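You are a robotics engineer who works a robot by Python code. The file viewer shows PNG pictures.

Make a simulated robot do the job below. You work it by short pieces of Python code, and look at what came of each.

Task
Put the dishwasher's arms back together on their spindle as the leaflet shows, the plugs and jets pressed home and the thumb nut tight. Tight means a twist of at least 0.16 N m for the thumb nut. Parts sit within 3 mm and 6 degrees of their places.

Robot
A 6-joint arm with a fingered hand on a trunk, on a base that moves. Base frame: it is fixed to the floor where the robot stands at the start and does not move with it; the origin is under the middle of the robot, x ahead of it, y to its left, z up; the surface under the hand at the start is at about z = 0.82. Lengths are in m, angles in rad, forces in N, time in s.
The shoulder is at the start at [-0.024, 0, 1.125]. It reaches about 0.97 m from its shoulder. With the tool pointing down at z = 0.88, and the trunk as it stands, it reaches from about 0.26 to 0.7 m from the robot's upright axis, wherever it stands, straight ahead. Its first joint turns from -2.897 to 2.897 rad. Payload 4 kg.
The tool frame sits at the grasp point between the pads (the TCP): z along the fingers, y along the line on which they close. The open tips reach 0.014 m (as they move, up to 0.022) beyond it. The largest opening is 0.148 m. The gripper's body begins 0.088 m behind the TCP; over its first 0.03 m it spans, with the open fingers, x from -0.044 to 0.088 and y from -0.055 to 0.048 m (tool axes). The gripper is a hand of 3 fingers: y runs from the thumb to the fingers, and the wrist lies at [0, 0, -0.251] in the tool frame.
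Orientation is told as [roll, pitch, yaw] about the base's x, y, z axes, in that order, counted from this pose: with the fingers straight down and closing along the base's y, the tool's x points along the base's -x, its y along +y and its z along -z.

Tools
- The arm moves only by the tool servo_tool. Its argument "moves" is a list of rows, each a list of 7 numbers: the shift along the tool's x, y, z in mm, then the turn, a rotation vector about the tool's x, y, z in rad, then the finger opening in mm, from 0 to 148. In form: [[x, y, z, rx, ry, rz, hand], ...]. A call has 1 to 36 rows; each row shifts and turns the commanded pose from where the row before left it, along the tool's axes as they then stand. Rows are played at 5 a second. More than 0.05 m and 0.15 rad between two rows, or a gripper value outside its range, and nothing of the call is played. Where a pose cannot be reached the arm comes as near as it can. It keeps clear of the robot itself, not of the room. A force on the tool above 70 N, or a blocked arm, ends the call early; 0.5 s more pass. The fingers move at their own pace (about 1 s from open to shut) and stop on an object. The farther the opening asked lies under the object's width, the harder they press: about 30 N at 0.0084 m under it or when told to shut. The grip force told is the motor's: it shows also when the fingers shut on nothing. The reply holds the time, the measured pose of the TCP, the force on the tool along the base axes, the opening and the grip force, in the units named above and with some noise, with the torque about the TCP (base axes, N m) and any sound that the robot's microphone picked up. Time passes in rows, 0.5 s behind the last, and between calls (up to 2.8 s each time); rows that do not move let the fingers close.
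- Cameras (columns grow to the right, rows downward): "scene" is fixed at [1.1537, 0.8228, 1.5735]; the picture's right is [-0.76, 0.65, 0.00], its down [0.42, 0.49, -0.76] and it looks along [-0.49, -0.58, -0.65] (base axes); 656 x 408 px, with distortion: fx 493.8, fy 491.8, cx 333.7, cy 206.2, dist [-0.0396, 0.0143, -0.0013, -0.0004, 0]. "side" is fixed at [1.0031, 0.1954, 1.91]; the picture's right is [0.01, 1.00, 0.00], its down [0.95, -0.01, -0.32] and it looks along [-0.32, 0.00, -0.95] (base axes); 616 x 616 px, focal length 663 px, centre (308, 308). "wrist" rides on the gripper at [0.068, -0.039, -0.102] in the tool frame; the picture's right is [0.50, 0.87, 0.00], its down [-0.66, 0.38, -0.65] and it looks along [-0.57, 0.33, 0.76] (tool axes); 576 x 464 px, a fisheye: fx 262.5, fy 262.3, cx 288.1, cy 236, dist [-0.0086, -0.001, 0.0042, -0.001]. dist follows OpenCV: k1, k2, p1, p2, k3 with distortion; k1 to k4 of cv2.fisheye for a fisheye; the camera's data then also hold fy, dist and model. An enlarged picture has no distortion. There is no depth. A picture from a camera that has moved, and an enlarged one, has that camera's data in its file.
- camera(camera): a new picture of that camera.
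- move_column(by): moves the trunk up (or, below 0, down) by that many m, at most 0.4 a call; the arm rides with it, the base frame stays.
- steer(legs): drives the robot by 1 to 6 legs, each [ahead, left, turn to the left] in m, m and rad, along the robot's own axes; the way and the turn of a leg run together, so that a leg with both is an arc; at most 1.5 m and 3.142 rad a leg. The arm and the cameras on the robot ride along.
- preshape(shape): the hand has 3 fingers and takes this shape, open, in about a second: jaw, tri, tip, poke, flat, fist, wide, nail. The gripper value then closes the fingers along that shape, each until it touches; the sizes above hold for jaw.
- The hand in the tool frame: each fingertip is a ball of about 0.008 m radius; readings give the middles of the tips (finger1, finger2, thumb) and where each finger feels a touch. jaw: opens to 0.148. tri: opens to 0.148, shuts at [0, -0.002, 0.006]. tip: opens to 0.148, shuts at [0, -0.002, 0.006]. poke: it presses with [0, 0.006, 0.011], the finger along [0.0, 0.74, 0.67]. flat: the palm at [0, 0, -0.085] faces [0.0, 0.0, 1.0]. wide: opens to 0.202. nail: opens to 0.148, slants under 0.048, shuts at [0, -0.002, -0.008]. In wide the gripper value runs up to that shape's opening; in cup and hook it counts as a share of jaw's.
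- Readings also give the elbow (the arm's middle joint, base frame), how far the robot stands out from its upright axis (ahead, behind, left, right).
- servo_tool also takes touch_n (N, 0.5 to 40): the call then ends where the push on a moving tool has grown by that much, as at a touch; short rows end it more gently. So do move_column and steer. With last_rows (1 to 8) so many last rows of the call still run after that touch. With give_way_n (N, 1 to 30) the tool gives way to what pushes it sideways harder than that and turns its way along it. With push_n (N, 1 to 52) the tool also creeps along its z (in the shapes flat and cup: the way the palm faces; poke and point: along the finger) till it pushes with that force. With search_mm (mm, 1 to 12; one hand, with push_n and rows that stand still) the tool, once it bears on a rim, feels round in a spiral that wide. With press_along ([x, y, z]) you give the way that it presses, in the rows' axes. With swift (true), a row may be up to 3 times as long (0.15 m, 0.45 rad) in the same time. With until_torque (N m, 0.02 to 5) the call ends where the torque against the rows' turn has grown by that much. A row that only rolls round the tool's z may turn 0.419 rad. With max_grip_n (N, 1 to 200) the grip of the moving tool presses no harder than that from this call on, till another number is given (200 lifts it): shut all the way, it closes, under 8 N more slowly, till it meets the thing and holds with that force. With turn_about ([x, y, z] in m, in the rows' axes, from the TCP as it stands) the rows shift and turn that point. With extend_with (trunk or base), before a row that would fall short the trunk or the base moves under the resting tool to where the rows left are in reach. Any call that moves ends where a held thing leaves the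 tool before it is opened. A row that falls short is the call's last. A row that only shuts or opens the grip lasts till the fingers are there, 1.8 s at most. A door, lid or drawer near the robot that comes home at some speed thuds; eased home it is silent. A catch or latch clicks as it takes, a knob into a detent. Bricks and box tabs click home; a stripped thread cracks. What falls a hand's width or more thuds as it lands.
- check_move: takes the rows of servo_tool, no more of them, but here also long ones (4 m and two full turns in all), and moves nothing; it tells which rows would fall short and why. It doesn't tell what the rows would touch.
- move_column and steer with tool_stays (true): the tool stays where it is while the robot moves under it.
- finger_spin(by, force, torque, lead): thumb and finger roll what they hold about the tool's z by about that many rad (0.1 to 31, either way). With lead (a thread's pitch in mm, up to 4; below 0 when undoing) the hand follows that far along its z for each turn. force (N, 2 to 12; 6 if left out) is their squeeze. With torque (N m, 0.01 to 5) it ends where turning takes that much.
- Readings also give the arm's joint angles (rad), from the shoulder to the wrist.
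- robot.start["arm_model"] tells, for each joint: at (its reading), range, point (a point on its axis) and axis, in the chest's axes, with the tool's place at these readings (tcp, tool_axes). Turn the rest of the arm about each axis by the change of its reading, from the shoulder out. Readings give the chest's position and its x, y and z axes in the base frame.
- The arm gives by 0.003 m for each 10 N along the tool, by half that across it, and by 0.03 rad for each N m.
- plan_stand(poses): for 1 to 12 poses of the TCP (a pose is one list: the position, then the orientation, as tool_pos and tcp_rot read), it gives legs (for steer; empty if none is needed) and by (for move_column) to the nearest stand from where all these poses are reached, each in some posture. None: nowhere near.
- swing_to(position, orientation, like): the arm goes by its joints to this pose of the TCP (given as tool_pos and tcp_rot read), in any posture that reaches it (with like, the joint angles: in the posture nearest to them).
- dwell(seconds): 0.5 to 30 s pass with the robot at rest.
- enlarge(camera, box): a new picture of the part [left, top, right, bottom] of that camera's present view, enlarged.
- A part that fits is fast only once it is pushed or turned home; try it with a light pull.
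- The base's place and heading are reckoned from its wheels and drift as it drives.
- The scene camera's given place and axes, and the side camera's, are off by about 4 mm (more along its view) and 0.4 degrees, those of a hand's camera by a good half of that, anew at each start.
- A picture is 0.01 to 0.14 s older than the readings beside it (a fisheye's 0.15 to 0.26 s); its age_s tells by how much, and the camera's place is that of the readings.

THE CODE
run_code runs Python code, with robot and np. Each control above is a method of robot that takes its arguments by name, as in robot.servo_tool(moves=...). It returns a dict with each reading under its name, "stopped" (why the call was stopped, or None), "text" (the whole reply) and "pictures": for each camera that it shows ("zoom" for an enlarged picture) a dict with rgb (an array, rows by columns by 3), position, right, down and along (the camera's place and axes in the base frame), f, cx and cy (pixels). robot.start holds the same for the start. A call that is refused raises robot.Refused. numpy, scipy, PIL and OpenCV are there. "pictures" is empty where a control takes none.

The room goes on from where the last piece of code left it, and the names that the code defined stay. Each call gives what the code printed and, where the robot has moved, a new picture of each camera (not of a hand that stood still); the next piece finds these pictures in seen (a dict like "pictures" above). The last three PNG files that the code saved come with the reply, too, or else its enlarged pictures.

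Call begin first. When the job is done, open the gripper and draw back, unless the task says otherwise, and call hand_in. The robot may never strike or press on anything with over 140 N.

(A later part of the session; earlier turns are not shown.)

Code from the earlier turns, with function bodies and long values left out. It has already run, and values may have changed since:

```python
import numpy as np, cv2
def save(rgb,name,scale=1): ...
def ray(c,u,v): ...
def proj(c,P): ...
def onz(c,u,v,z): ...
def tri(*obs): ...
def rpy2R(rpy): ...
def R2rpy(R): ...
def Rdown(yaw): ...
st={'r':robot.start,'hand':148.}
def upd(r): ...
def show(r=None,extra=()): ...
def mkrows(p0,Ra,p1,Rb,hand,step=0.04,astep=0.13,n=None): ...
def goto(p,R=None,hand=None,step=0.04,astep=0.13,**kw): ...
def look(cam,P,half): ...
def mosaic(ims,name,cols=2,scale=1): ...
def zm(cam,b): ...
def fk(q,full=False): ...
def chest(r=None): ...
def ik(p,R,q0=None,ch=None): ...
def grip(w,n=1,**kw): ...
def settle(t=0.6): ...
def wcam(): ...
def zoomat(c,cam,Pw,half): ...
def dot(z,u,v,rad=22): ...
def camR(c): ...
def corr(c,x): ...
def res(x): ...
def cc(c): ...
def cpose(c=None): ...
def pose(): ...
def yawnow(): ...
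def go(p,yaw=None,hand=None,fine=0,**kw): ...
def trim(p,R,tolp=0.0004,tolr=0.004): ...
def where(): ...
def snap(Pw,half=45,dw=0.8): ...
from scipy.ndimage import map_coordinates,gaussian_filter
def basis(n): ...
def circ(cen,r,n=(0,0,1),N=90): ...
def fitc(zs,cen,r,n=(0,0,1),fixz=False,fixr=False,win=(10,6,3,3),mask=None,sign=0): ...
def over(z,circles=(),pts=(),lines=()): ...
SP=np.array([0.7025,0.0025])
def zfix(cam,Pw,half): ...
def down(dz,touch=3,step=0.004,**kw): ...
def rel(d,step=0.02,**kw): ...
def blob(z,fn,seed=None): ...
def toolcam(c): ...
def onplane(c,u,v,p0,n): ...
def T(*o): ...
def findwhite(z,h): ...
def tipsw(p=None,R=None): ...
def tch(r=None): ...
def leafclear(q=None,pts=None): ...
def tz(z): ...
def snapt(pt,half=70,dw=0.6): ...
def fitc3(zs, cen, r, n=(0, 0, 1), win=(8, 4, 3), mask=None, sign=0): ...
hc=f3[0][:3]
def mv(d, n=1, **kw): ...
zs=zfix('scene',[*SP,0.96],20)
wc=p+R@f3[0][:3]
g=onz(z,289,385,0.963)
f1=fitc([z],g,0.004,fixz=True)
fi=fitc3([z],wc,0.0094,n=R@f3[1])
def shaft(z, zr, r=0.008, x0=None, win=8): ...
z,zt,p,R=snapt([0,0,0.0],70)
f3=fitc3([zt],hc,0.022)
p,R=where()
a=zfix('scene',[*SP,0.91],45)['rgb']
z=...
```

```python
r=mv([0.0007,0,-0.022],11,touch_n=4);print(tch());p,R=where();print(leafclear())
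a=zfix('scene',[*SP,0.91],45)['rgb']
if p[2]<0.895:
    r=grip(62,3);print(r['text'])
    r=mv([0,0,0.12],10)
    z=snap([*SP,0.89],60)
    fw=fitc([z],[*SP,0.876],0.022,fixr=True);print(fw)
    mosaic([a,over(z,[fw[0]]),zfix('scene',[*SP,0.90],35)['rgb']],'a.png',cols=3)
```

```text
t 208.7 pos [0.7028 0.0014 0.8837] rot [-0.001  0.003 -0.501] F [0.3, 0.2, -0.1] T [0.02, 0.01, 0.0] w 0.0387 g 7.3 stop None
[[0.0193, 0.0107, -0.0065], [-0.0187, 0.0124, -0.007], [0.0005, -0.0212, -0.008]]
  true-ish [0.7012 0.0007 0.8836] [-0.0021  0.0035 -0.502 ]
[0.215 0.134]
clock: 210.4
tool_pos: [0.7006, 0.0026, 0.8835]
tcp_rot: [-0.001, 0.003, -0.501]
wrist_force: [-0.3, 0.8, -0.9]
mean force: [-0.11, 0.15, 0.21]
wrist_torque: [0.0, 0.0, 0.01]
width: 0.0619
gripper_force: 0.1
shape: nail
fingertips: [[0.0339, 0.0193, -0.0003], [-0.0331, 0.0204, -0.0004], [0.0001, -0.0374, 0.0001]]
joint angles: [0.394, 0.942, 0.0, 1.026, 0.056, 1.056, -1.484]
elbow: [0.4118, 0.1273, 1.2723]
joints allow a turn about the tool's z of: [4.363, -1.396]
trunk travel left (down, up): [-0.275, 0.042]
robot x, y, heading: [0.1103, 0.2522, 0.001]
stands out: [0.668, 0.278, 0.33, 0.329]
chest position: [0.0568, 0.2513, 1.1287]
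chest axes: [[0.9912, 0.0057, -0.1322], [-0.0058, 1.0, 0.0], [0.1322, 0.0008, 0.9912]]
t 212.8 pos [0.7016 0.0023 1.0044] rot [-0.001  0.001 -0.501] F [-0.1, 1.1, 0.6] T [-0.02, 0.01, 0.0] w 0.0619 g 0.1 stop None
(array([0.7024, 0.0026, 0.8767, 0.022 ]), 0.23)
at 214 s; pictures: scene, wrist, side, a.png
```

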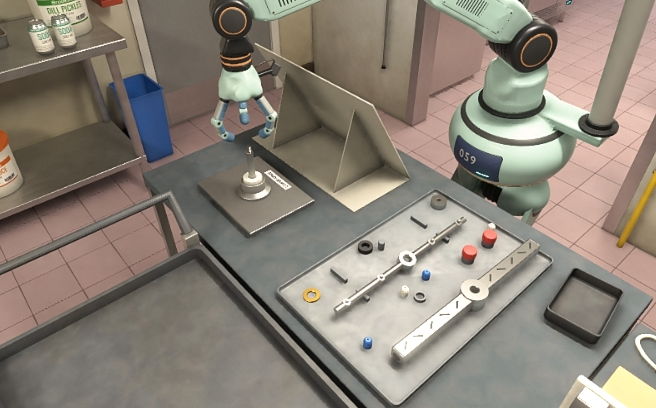

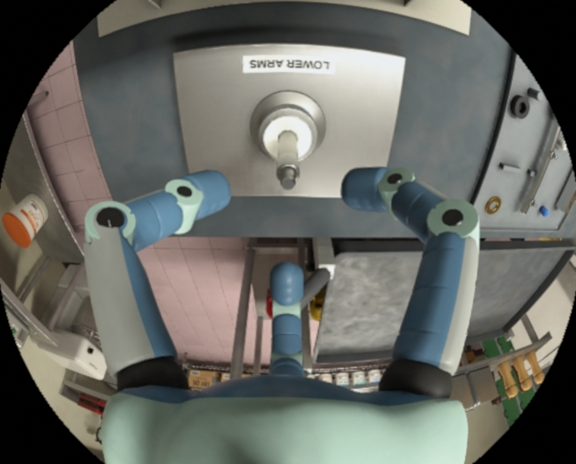

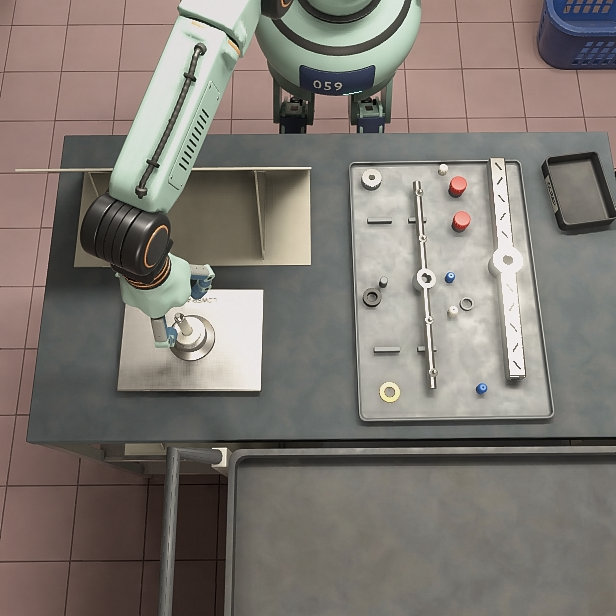

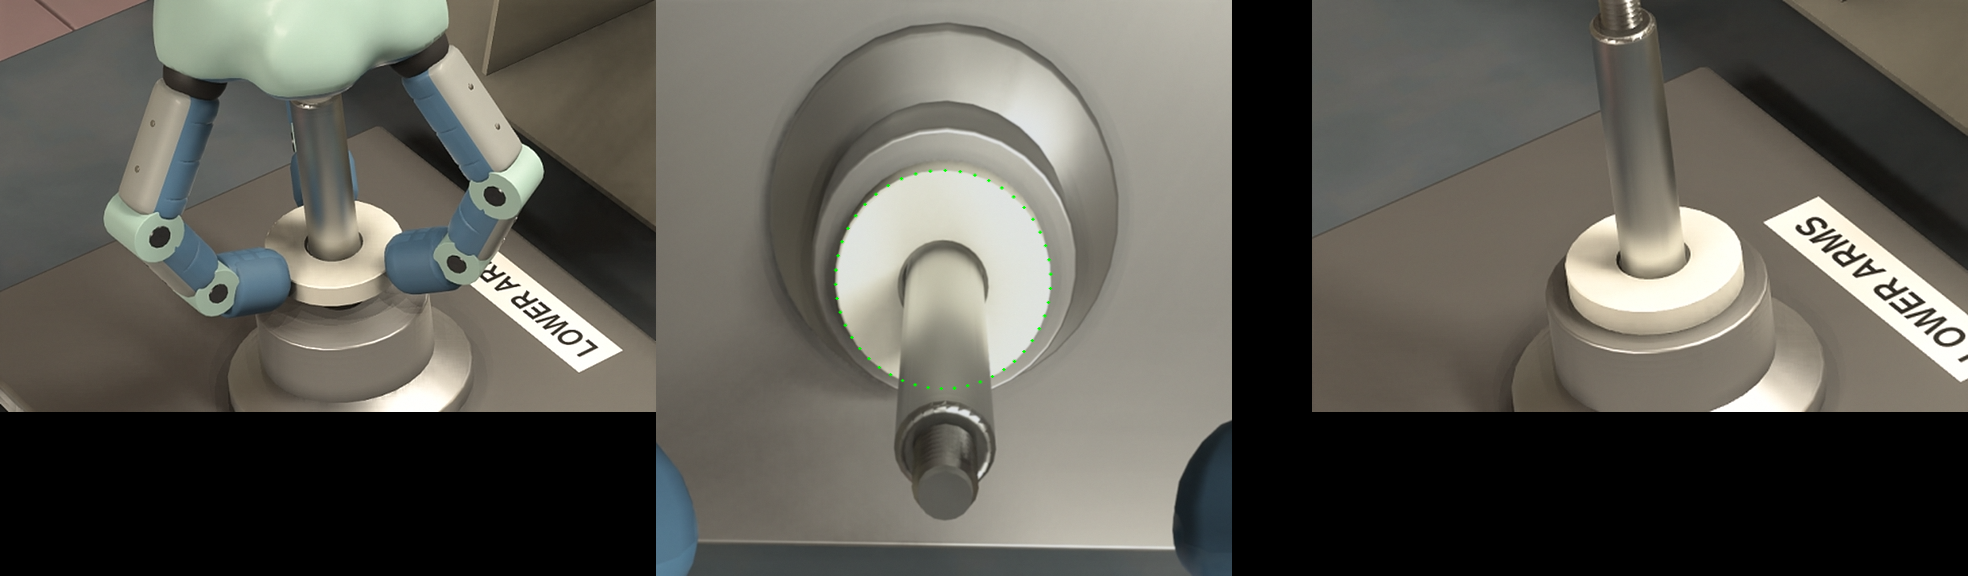

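```python
go([0.69,0.03,1.03],-0.5)
upd(robot.preshape(shape='jaw'));st['hand']=148
go([0.66,0.33,1.03],-0.5)
wv=[]
TG={'hub':[0.566,0.5425,0.855],'e1':[0.39,0.537,0.85],'e2':[0.745,0.55,0.85],'p1':[0.418,0.470,0.855],'p2':[0.4875,0.471,0.855]}
for p,yaw in (([0.66,0.53,0.96],-0.3),([0.66,0.53,0.96],-3.3),([0.55,0.53,0.95],-2.1),([0.47,0.51,0.95],-3.3),([0.47,0.51,0.95],-0.9),([0.47,0.51,0.95],0.7)):
    go(p,yaw,step=0.03);settle(0.8)
    wv.append({k:snap(Pw,50,0) for k,Pw in TG.items()})
mosaic([cv2.resize(d[k]['rgb'],(288,288)) if d[k] is not None else np.zeros((288,288,3),np.uint8) for d in wv for k in d],'a.png',cols=5)
```

```text
t 214.5 pos [0.6897 0.0307 1.0311] rot [ 0.009  0.001 -0.491] F [1.1, -0.6, -0.1] T [-0.03, 0.01, -0.03] w 0.0619 g 0.1 stop None
t 217.6 pos [0.66   0.3315 1.0296] rot [-0.007 -0.004 -0.501] F [-0.1, 0.7, -0.4] T [-0.04, 0.01, 0.04] w 0.1469 g 0.1 stop None
t 219.5 pos [0.6607 0.5278 0.9635] rot [ 0.004 -0.003 -0.301] F [0.0, 0.0, -0.1] T [-0.03, -0.03, -0.02] w 0.1469 g 0.1 stop None
t 223.0 pos [0.6605 0.5315 0.9587] rot [-0.005  0.002 -1.802] F [-0.8, 0.7, 0.7] T [0.02, 0.01, 0.02] w 0.1469 g 0.1 stop None
t 225.7 pos [0.6606 0.5293 0.9599] rot [ 0.003 -0.007  2.98 ] F [0.1, 0.0, -0.4] T [0.0, 0.0, -0.03] w 0.1469 g 0.0 stop None
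t 228.9 pos [0.5484 0.5301 0.9492] rot [ 0.006  0.003 -2.092] F [-0.2, 0.6, -0.4] T [0.02, -0.02, -0.04] w 0.1469 g 0.0 stop None
t 232.2 pos [0.4708 0.5121 0.9501] rot [-0.006 -0.002  2.986] F [0.3, 0.5, -0.2] T [-0.03, 0.0, 0.03] w 0.1469 g 0.1 stop None
t 237.1 pos [0.4707 0.5124 0.9497] rot [-0.002 -0.001 -0.898] F [-0.1, -0.2, 0.1] T [-0.02, -0.04, 0.03] w 0.1469 g 0.1 stop None
t 240.8 pos [0.4684 0.5102 0.9493] rot [0.002 0.001 0.704] F [-0.2, -0.1, -0.2] T [-0.04, 0.03, 0.02] w 0.1469 g 0.0 stop None
at 242 s; pictures: scene, wrist, side, a.png
```

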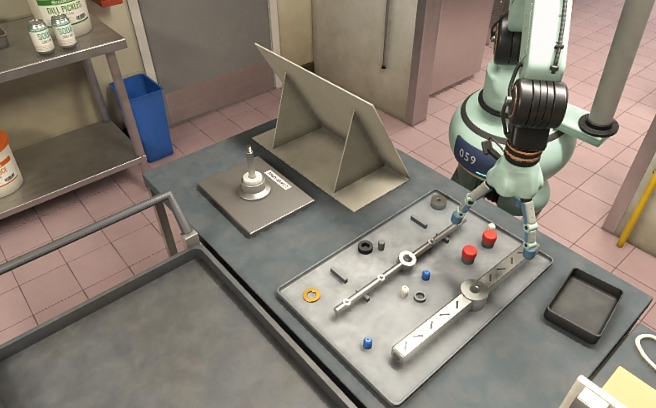

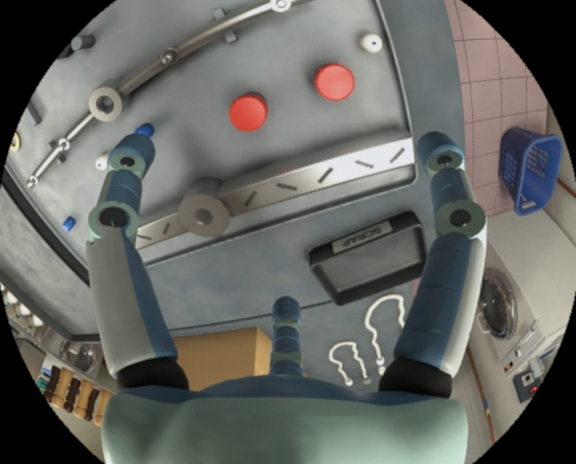

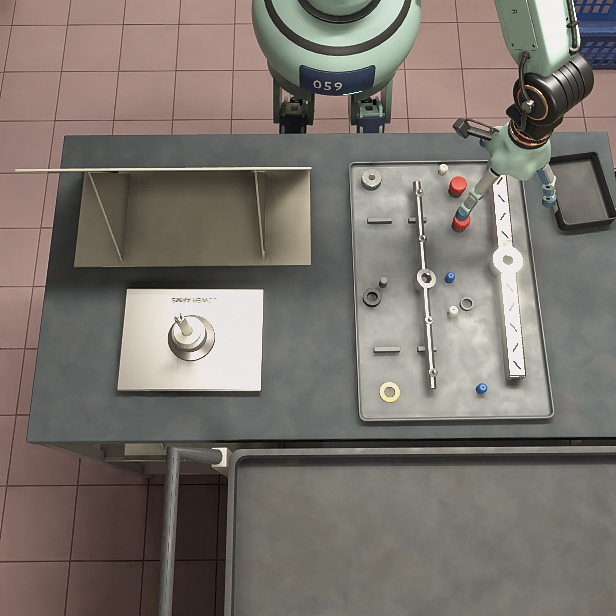

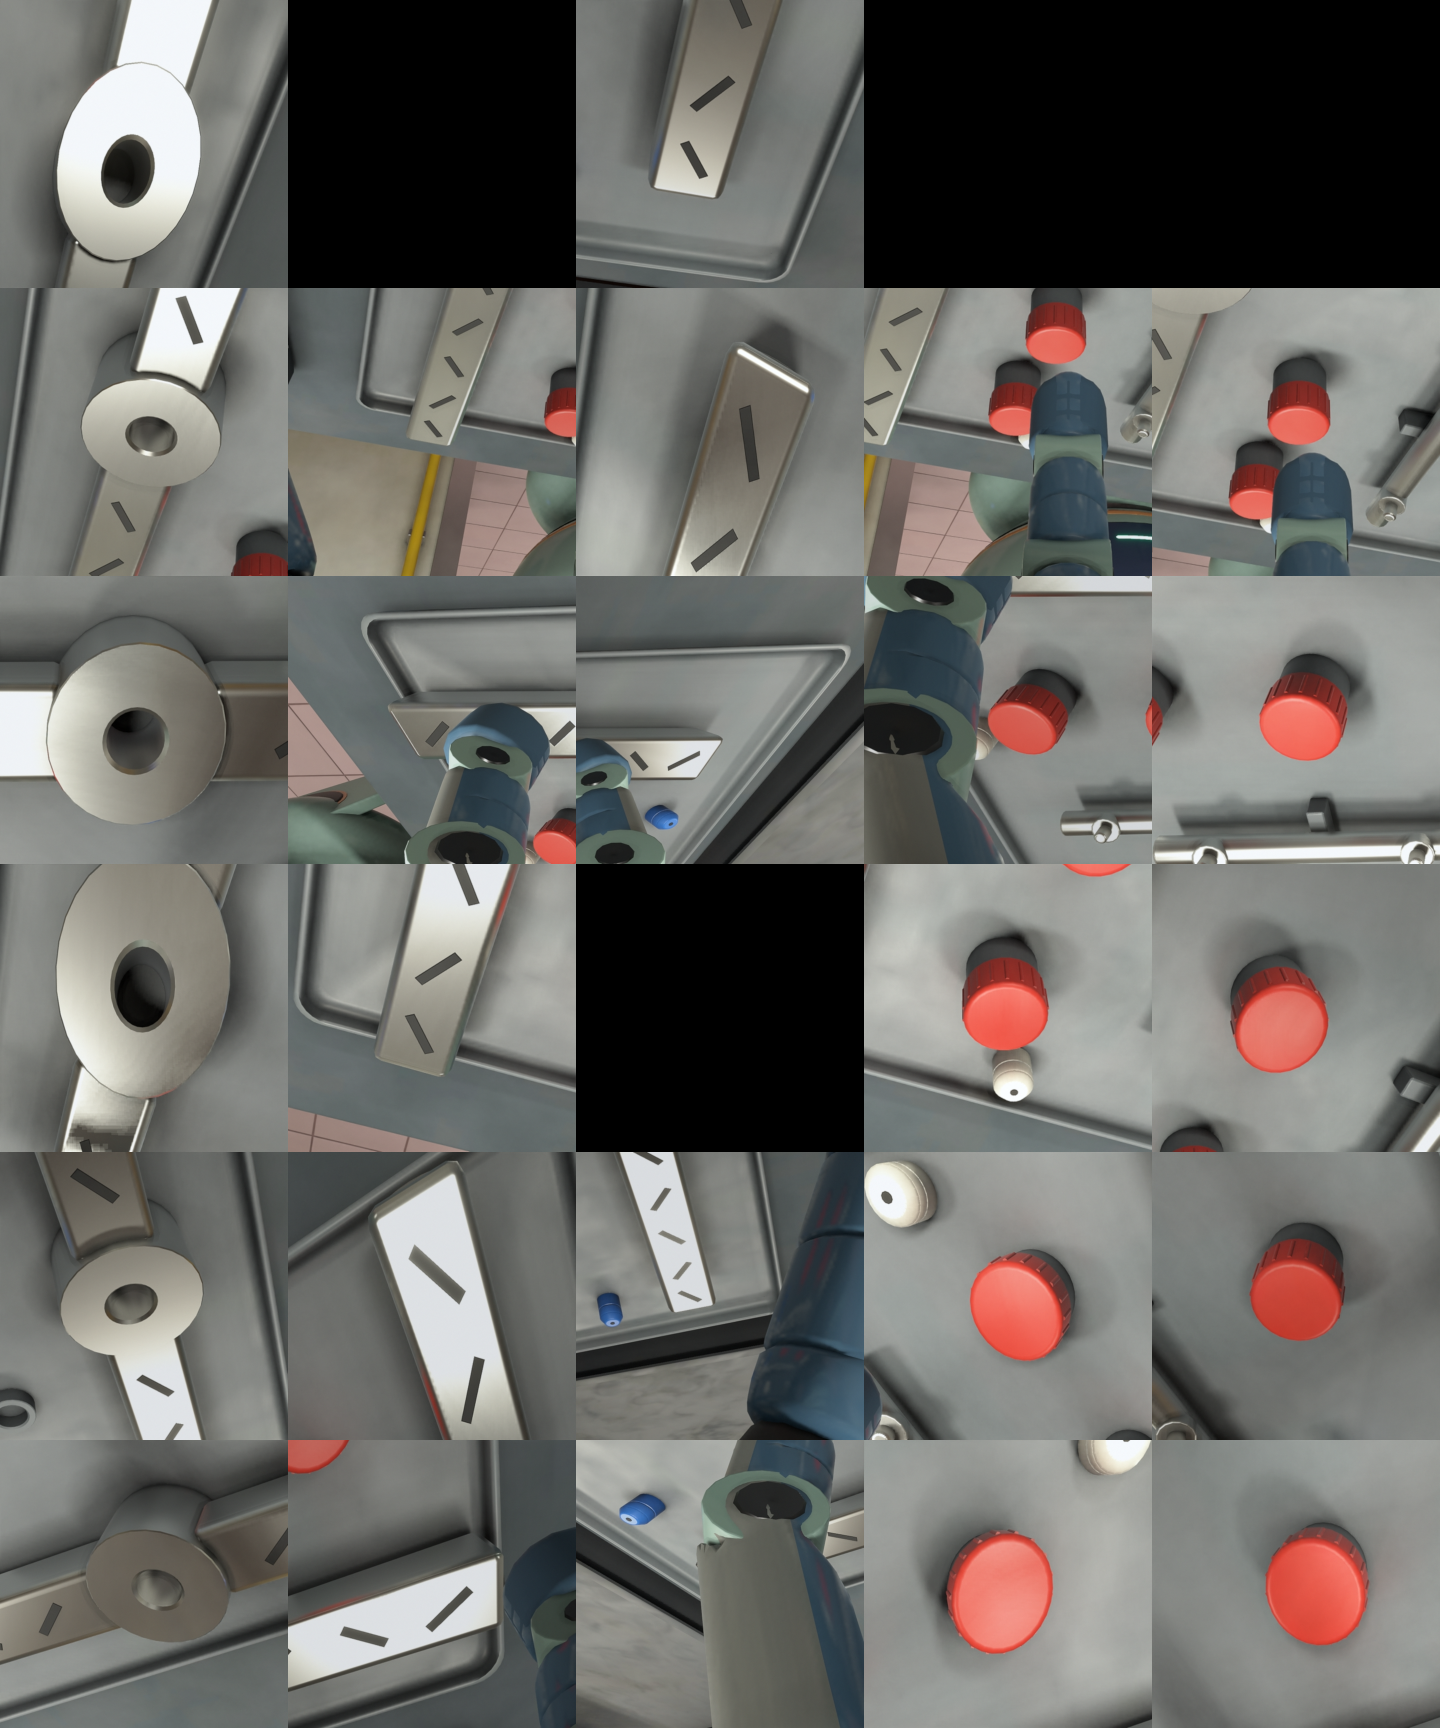

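```python
hub=T((wv[0]['hub'],128,171),(wv[1]['hub'],151,436),(wv[2]['hub'],135,739),(wv[3]['hub'],142,987),(wv[4]['hub'],131,1303),(wv[5]['hub'],157,1589));print('hub',hub)
WH=fitc([d['hub'] for d in wv],hub[0],0.0255,win=(10,5,3));print(WH)
WH3=fitc3([d['hub'] for d in wv],WH[0][:3],WH[0][3]);print(WH3)
s1=T((wv[1]['e1'],433,429),(wv[3]['e1'],419,1034),(wv[4]['e1'],437,1274),(wv[5]['e1'],449,1609));print('slot near',s1)
s2=T((wv[0]['e2'],694,160),(wv[1]['e2'],749,443),(wv[2]['e2'],684,760),(wv[4]['e2'],690,1296));print('slot far',s2)
print('corners',T((wv[3]['e1'],377,1057),(wv[4]['e1'],458,1165),(wv[5]['e1'],501,1622)),T((wv[3]['e1'],443,1074),(wv[4]['e1'],371,1214),(wv[5]['e1'],499,1556)))
print('corners',T((wv[0]['e2'],652,188),(wv[1]['e2'],812,391)),T((wv[0]['e2'],718,198),(wv[1]['e2'],738,348)))
p1=T((wv[2]['p1'],1025,726),(wv[3]['p1'],1005,1016),(wv[4]['p1'],1017,1308),(wv[5]['p1'],1002,1594));print(p1)
p2=T((wv[2]['p2'],1303,729),(wv[3]['p2'],1281,1028),(wv[4]['p2'],1296,1298),(wv[5]['p2'],1316,1591));print(p2)
PL1=fitc([d['p1'] for d in wv[2:]],p1[0],0.014,win=(6,3));PL2=fitc([d['p2'] for d in wv[2:]],p2[0],0.014,win=(6,3));print(PL1,PL2)
z=wv[1]['p2'];z2=wv[2]['p2']
mosaic([over(z,[PL2[0],np.r_[PL2[0][:2],PL2[0][2]-0.016,0.015],np.r_[PL2[0][:2],0.824,0.013]]),over(z2,[PL2[0],np.r_[PL2[0][:2],PL2[0][2]-0.016,0.015],np.r_[PL2[0][:2],0.824,0.013]]),over(wv[2]['hub'],[WH[0],np.r_[WH[0][:2],0.824,WH[0][3]]]),over(wv[5]['hub'],[WH[0],np.r_[WH[0][:2],0.824,WH[0][3]]])],'a.png',scale=1.2)
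mosaic([zfix('scene',[0.45,0.47,0.845],28)['rgb'],zfix('scene',[0.745,0.548,0.845],20)['rgb']],'b.png',scale=1.3)
```

```text
hub (array([0.5652, 0.5419, 0.8572]), [0.0011, 0.0012, 0.0004, 0.0007, 0.0012, 0.0001])
(array([0.5648, 0.542 , 0.8573, 0.0259]), 1.18)
(array([0.5649, 0.5421, 0.8572, 0.0259]), array([0.0006, 0.0041, 1.    ]), 1.33, 423)
slot near (array([0.3796, 0.5426, 0.8528]), [0.001, 0.0004, 0.0011, 0.0012])
slot far (array([0.7514, 0.5412, 0.854 ]), [0.0012, 0.0007, 0.0006, 0.0007])
corners (array([0.3621, 0.5551, 0.8527]), [0.0005, 0.001, 0.0012]) (array([0.3619, 0.5296, 0.8523]), [0.0007, 0.0006, 0.0009])
corners (array([0.7694, 0.5288, 0.8521]), [0.0006, 0.0006]) (array([0.7693, 0.5544, 0.852 ]), [0.0013, 0.0013])
(array([0.4147, 0.4679, 0.8526]), [0.0008, 0.0005, 0.0003, 0.0006])
(array([0.4852, 0.4693, 0.8539]), [0.0009, 0.0006, 0.0002, 0.0007])
(array([0.4149, 0.4682, 0.8546, 0.0144]), 1.0) (array([0.4849, 0.4698, 0.8549, 0.0143]), 1.15)
at 242 s; pictures: a.png, b.png
```

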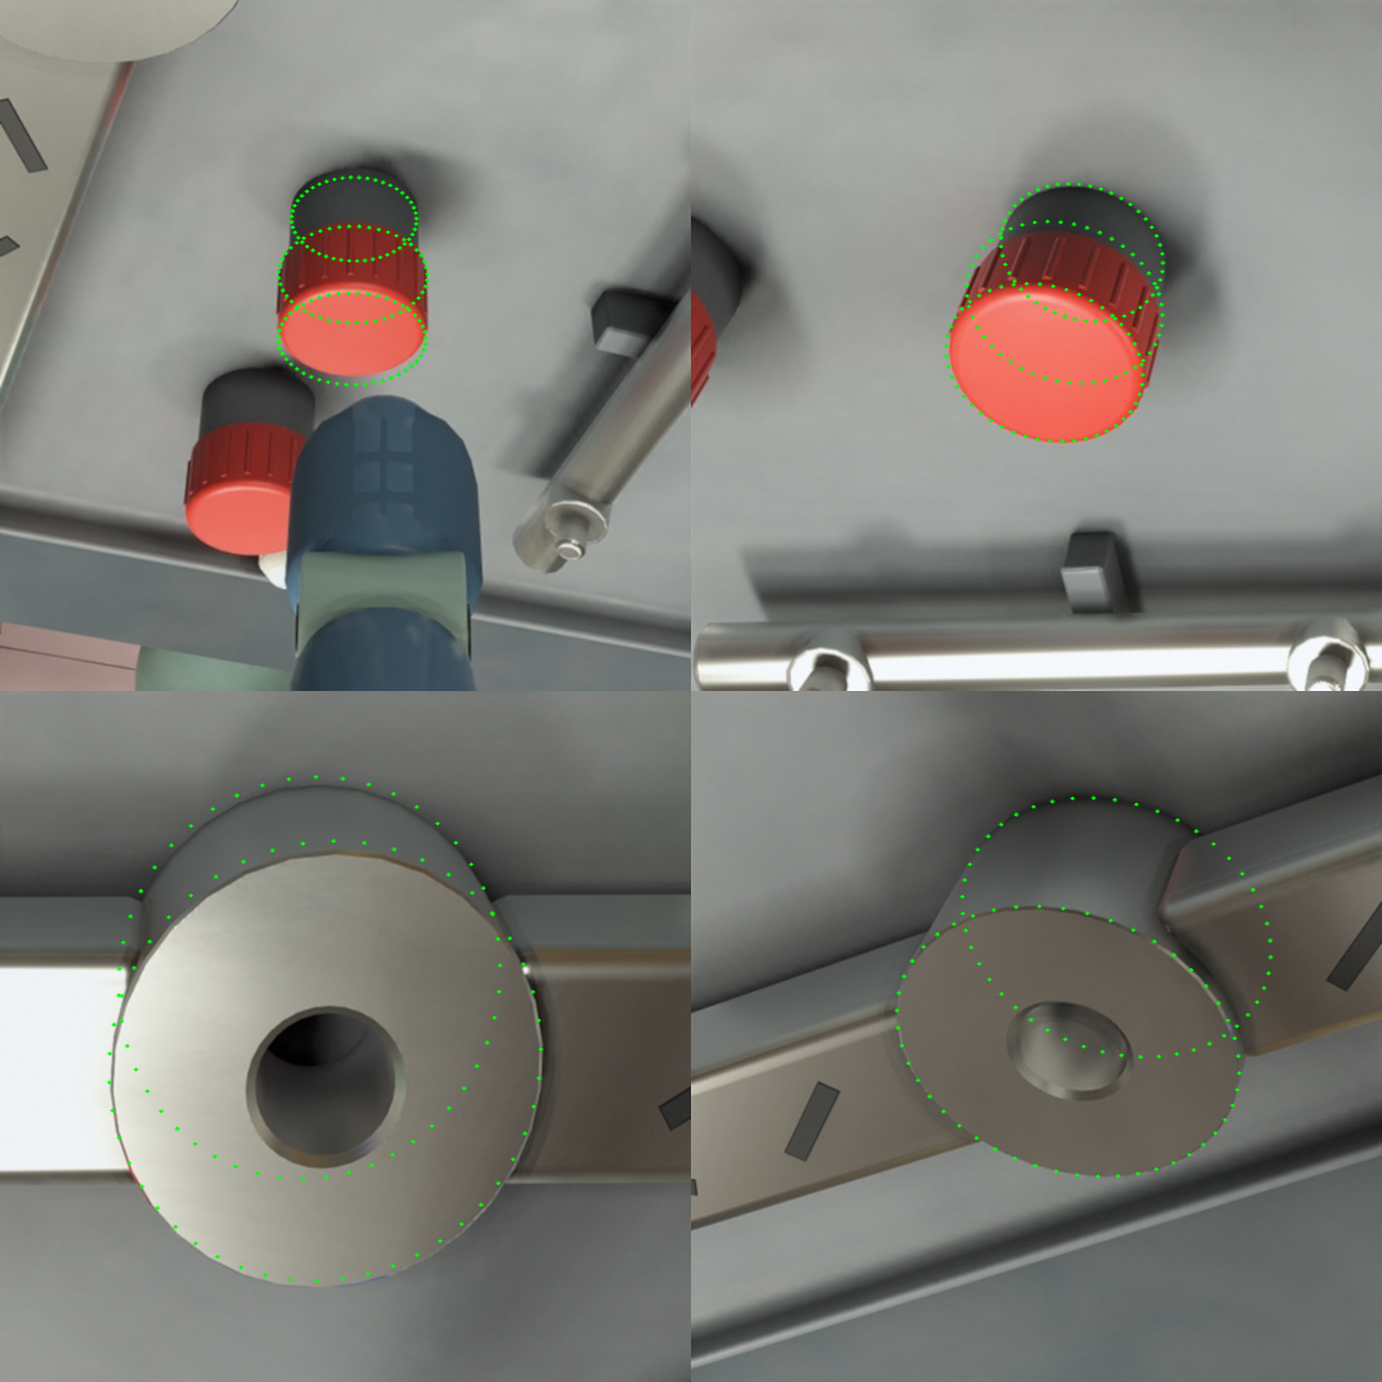

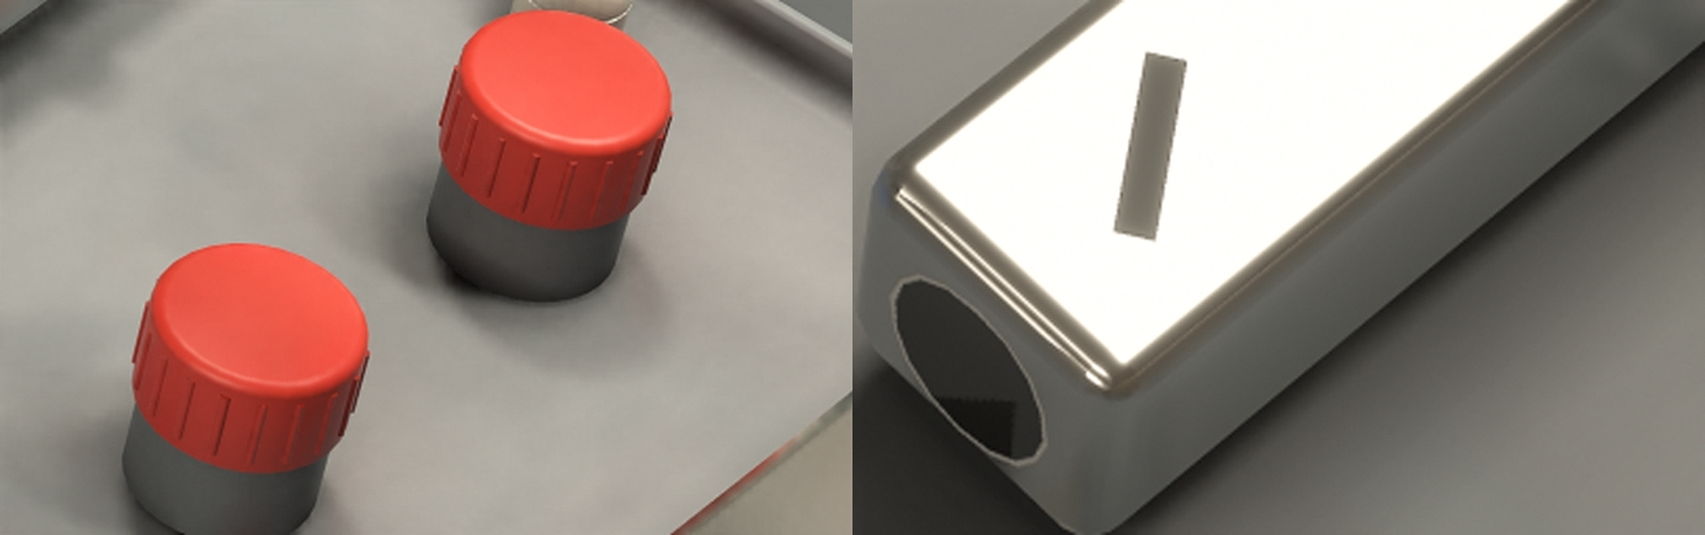

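```python
go([0.565,0.544,0.93],0.0,hand=86,step=0.02)
grip(86,3)
go([0.565,0.5442,0.89],0.0,step=0.01,fine=1)
z,zt,p,R=snapt([0,0,0.03],90)
f=fitc([z],WH[0][:3],0.0259,fixz=True,fixr=True,win=(12,6,3));print(f,p)
tp=tipsw(p,R)
a=over(z,[f[0]]+[np.r_[t[:2],0.853,0.008] for t in tp])
save(a,'a.png',1.3)
```

```text
t 243.4 pos [0.5621 0.545  0.9292] rot [-0.002 -0.003  0.002] F [0.7, 0.4, -0.4] T [0.0, -0.01, 0.03] w 0.0857 g 0.0 stop None
t 245.3 pos [0.5648 0.545  0.8907] rot [-0.002 -0.001  0.001] F [0.2, -0.3, 0.5] T [0.01, 0.02, 0.01] w 0.0855 g 0.1 stop None
(array([0.5645, 0.5414, 0.8573, 0.0259]), 0.26) [0.5654 0.5428 0.8907]
at 247 s; pictures: scene, wrist, side, a.png
```

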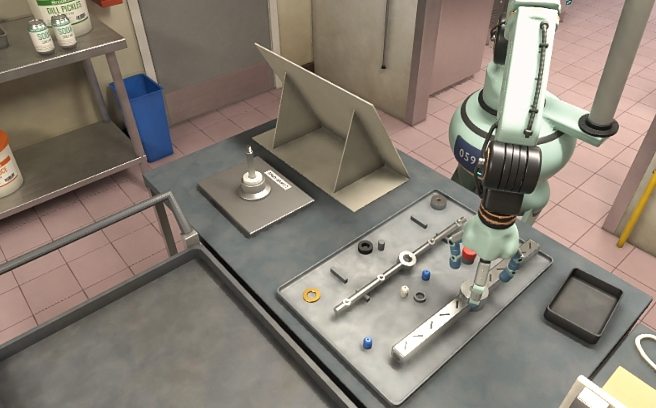

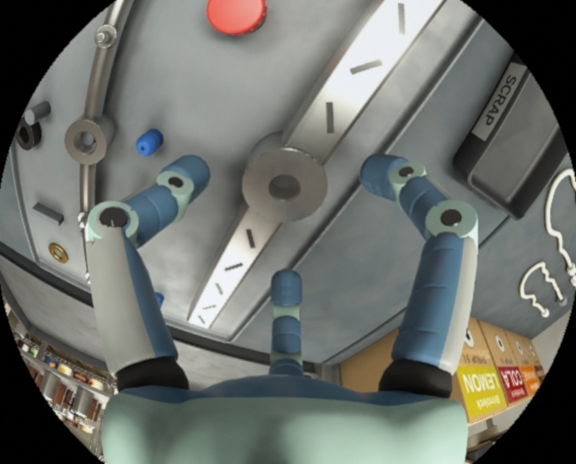

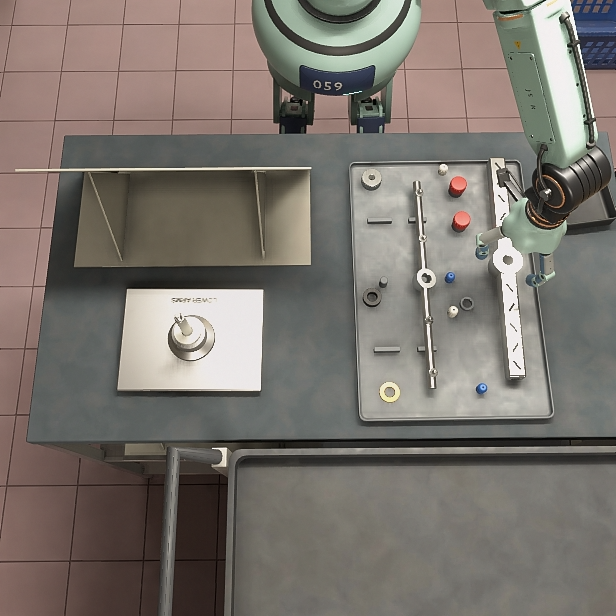

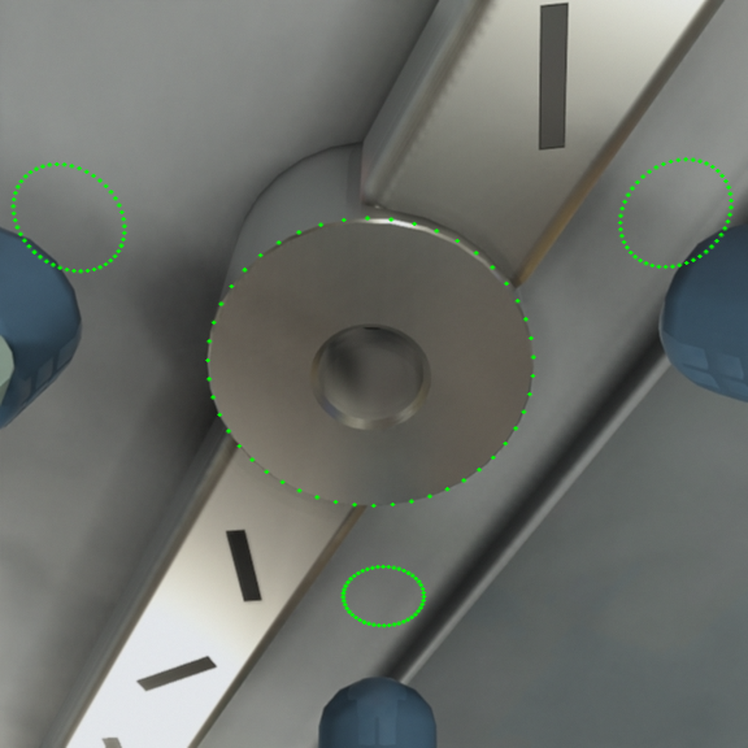

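```python
r=goto([0.5645,0.5437,0.8485],Rdown(0),step=0.005,touch_n=4);print(tch());where()
if not r['stopped']:
    r=grip(72,2);r=grip(0,4,max_grip_n=8);show();print(tch(),r['fingertips'])
    r=grip(0,3,max_grip_n=20);show();print(tch(),r['fingertips'])
    za,zt,p,R=snapt([0,0,0.0],110);print(st['r']['mean force'])
    f3=fitc3([zt],[0,-0.002,-0.008],0.0259,win=(16,8,4,3));print(f3)
    r=mv([0,0,0.02],8);print(tch(),r['fingertips'])
    zb,zt,p,R=snapt([0,0,0.0],110);print(st['r']['mean force'],st['r']['wrist_torque'])
    f3=fitc3([zt],f3[0][:3],0.0259,win=(16,8,4,3));print(f3)
    mosaic([za['rgb'],over(zt,[(f3[0],f3[1])])],'a.png')
```

```text
t 249.0 pos [0.5661 0.5449 0.848 ] rot [-0.002  0.     0.002] F [0.4, 0.0, 0.5] T [0.03, -0.01, 0.0] w 0.0855 g 0.1 stop None
None
  true-ish [0.5664 0.5446 0.8465] [-0.0024  0.0001  0.0015]
t 252.1 pos [0.564  0.5449 0.8475] rot [-0.004  0.     0.002] F [-0.7, 0.8, -0.8] T [-0.01, -0.02, 0.01] w 0.0519 g 7.9 stop None
[[0.024, 0.0124, 0.0052], [-0.0263, 0.0123, 0.0054], [-0.0001, -0.0291, 0.0057]] [[0.0241, 0.0167, 0.0051], [-0.0261, 0.0182, 0.0053], [0.0001, -0.0357, 0.0067]]
t 252.8 pos [0.5641 0.5449 0.8473] rot [-0.004  0.     0.002] F [-1.0, 0.7, -0.2] T [-0.06, 0.01, -0.01] w 0.0501 g 20.1 stop None
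[[0.0208, 0.0121, 0.0051], [-0.0218, 0.0109, 0.0041], [-0.0005, -0.0305, 0.0052]] [[0.022, 0.0159, 0.0056], [-0.0235, 0.0156, 0.004], [0.0001, -0.0357, 0.0067]]
[-0.49, 1.0, 0.02]
(array([-0.0014, -0.0041, -0.0095,  0.0259]), array([0.013 , 0.005 , 0.9999]), 0.26, 80)
t 255.4 pos [0.5654 0.544  0.8672] rot [-0.002  0.     0.002] F [-0.7, -0.4, -3.7] T [0.02, -0.01, -0.02] w 0.0509 g 20.0 stop None
[[0.0206, 0.0084, 0.0051], [-0.0242, 0.0085, 0.0051], [-0.0005, -0.0315, 0.0058]] [[0.0218, 0.0143, 0.0041], [-0.0245, 0.0145, 0.005], [-0.0001, -0.0379, 0.0056]]
[0.13, 0.12, -4.32] [0.03, -0.01, 0.0]
(array([-0.0025, -0.0063, -0.0092,  0.0259]), array([0.0257, 0.017 , 0.9995]), 0.3, 79)
at 256 s; pictures: scene, wrist, side, a.png
```

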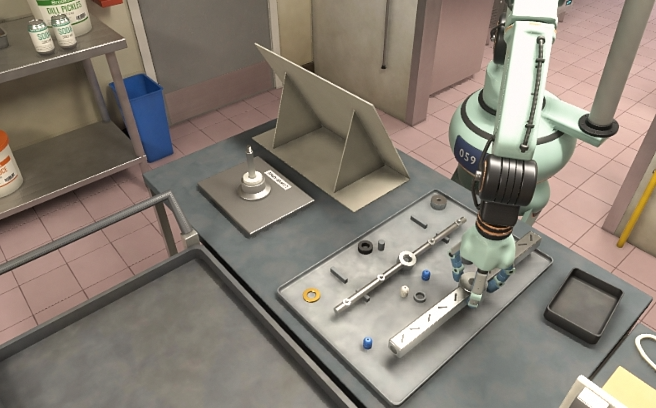

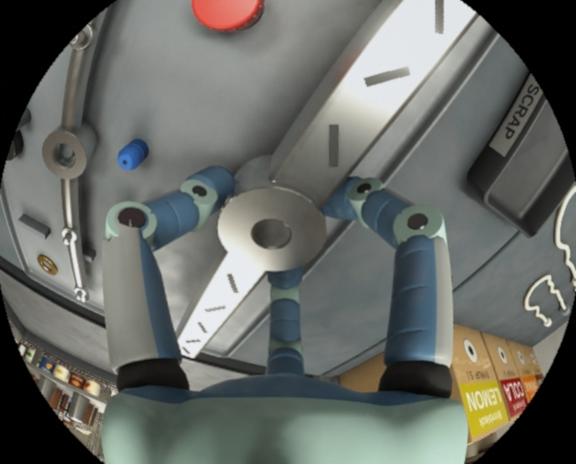

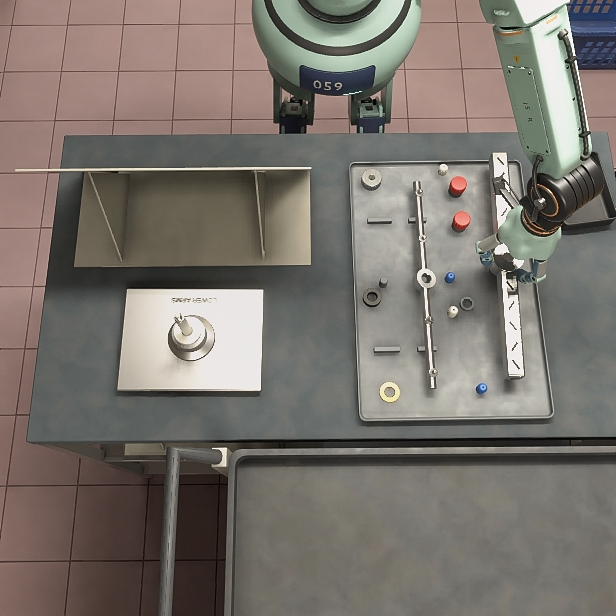

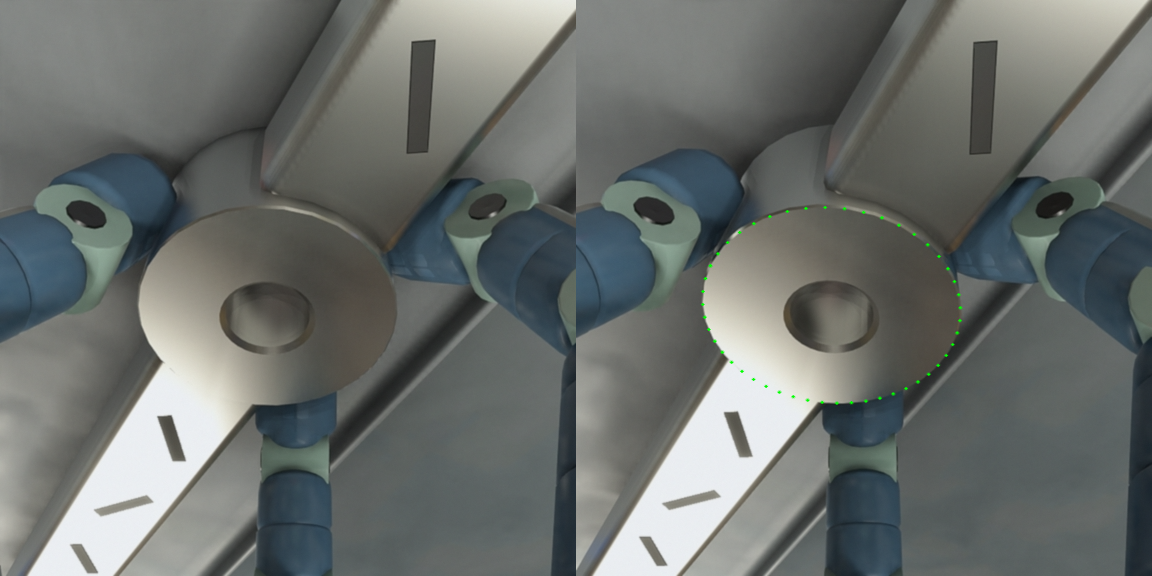

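```python
hubt=f3[0][:3].copy()
go([0.58,0.53,1.0],0.0,step=0.012)
go([0.68,0.42,1.035],0.0,step=0.015)
go([0.69,0.40,1.035],-np.pi/2,step=0.015,astep=0.06)
z,zt,p,R=snapt([0,0,0.0],110);f3=fitc3([zt],hubt,0.0259,win=(16,8,4,3));print(f3,tch());hubt=f3[0][:3].copy()
Rp=Rdown(-np.pi/2)
tgt=np.r_[SP,0]-Rp@hubt*[1,1,0];print(tgt)
go([tgt[0],tgt[1],1.035],-np.pi/2,step=0.015)
go([tgt[0],tgt[1],1.0],-np.pi/2,step=0.006,fine=1)
z,zt,p,R=snapt([0,0,0.04],120);f3=fitc3([zt],hubt,0.0259,win=(16,8,4,3));print(f3,p,p+R@f3[0][:3])
z2=snap([*SP,0.87],50,0)
mosaic([over(zt,[(f3[0],f3[1])]),over(z2,[np.r_[SP,0.8687,0.0275],np.r_[SP,0.8767,0.022]]),zfix('scene',[*SP,0.97],30)['rgb']],'a.png',cols=3)
```

```text
t 258.7 pos [0.5771 0.5308 1.0016] rot [-0.002  0.     0.002] F [0.1, -0.6, -4.6] T [0.01, 0.03, -0.03] w 0.0506 g 20.3 stop None
t 261.4 pos [0.6788 0.4211 1.0353] rot [0.    0.    0.002] F [0.3, 0.7, -3.9] T [0.0, 0.02, -0.01] w 0.0507 g 20.1 stop None
t 267.1 pos [0.6905 0.3996 1.0355] rot [-0.001  0.005 -1.569] F [-0.4, -0.5, -3.6] T [0.02, -0.01, 0.01] w 0.0507 g 19.7 stop None
(array([-0.0032, -0.0066, -0.0089,  0.0259]), array([0.0367, 0.0216, 0.9991]), 0.24, 78) [[0.0203, 0.009, 0.005], [-0.0237, 0.0083, 0.0049], [-0.0018, -0.0317, 0.0059]]
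[0.7091 0.0057 0.    ]
t 273.6 pos [0.7101 0.006  1.034 ] rot [ 0.001 -0.003 -1.567] F [-0.8, -0.4, -5.0] T [0.04, -0.01, -0.02] w 0.0505 g 20.2 stop None
t 275.1 pos [0.708  0.0078 1.0006] rot [-0.002  0.    -1.573] F [-0.1, 0.0, -4.2] T [0.01, -0.03, -0.01] w 0.0505 g 20.0 stop None
(array([-0.0035, -0.0066, -0.0087,  0.0259]), array([0.0339, 0.0235, 0.9991]), 0.27, 86) [0.7088 0.0071 1.0003] [0.7021 0.0036 1.0089]
at 277 s; pictures: scene, wrist, side, a.png
```

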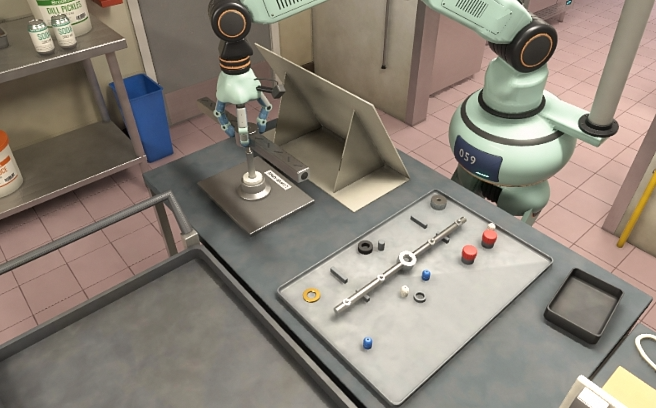

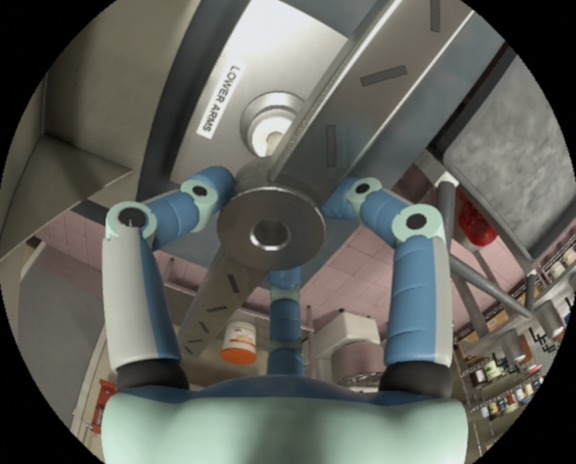

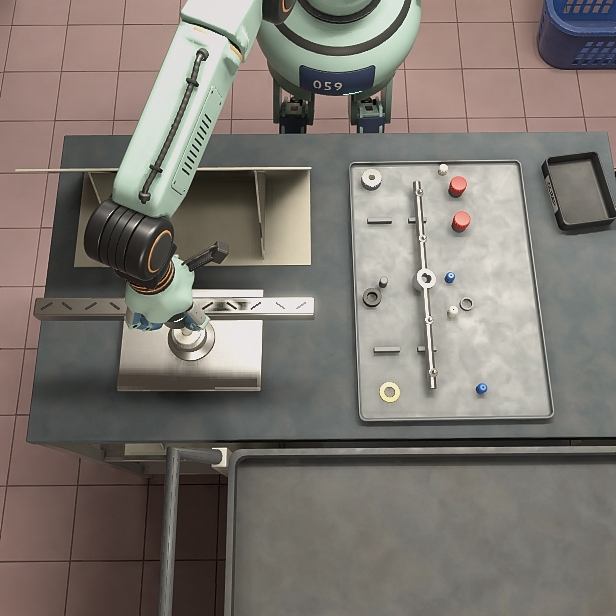

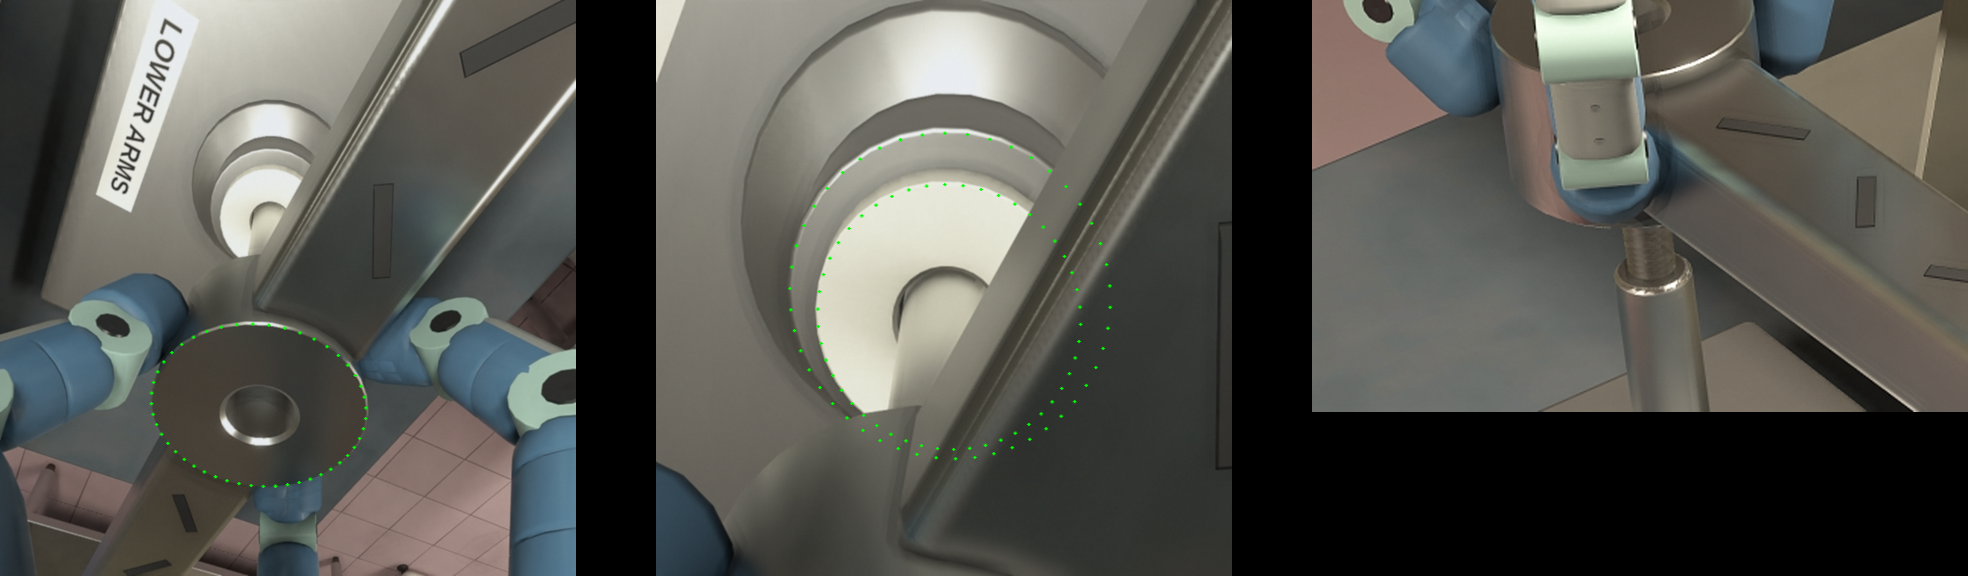

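```python
c=wcam();cw=toolcam(c)
ze=cc(zm('wrist',[160,310,240,374]));zet=tz(ze)
save(ze['rgb'],'a.png')
f2=fitc([z2],[*SP,0.8767],0.022,fixz=True,fixr=True,mask=lambda z,P_:(proj(z,P_)[:,0]<380-(proj(z,P_)[:,1]-200)*0.6)&(proj(z,P_)[:,1]<400));print(f2)
g=cv2.cvtColor(ze['rgb'],cv2.COLOR_RGB2GRAY)
```

```text
(array([0.7021, 0.0028, 0.8767, 0.022 ]), 0.24)
at 277 s; pictures: a.png
```

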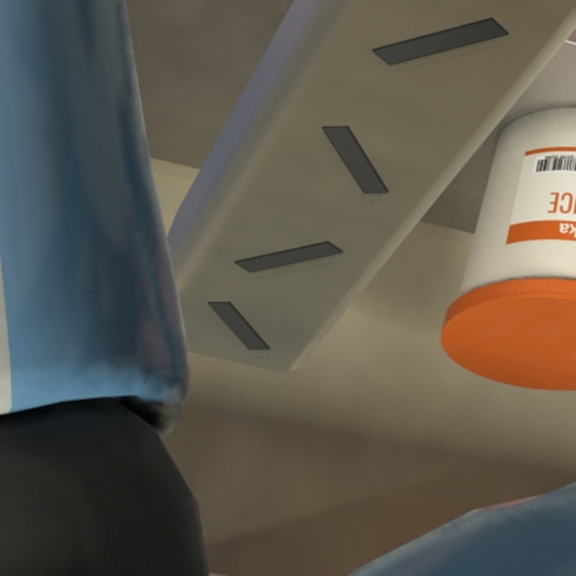

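```python
def onsphere(c,u,v,cen,rad):
    o,d=ray(c,u,v);b=d@(o-cen);t=-b+np.sqrt(b*b-((o-cen)@(o-cen)-rad**2));return o+d*t
hubt=f3[0][:3].copy()
q=onsphere(zet,239.5,325.5,hubt+[0,0,0.0038],0.186);dv=(q-hubt-[0,0,0.0038])/0.186;print(q,dv)
zn=cc(zm('wrist',[300,0,480,180]));save(zn['rgb'],'a.png')
```

```text
[-0.1894 -0.0064 -0.0003] [-0.9997  0.0013  0.0244]
at 277 s; pictures: a.png
```

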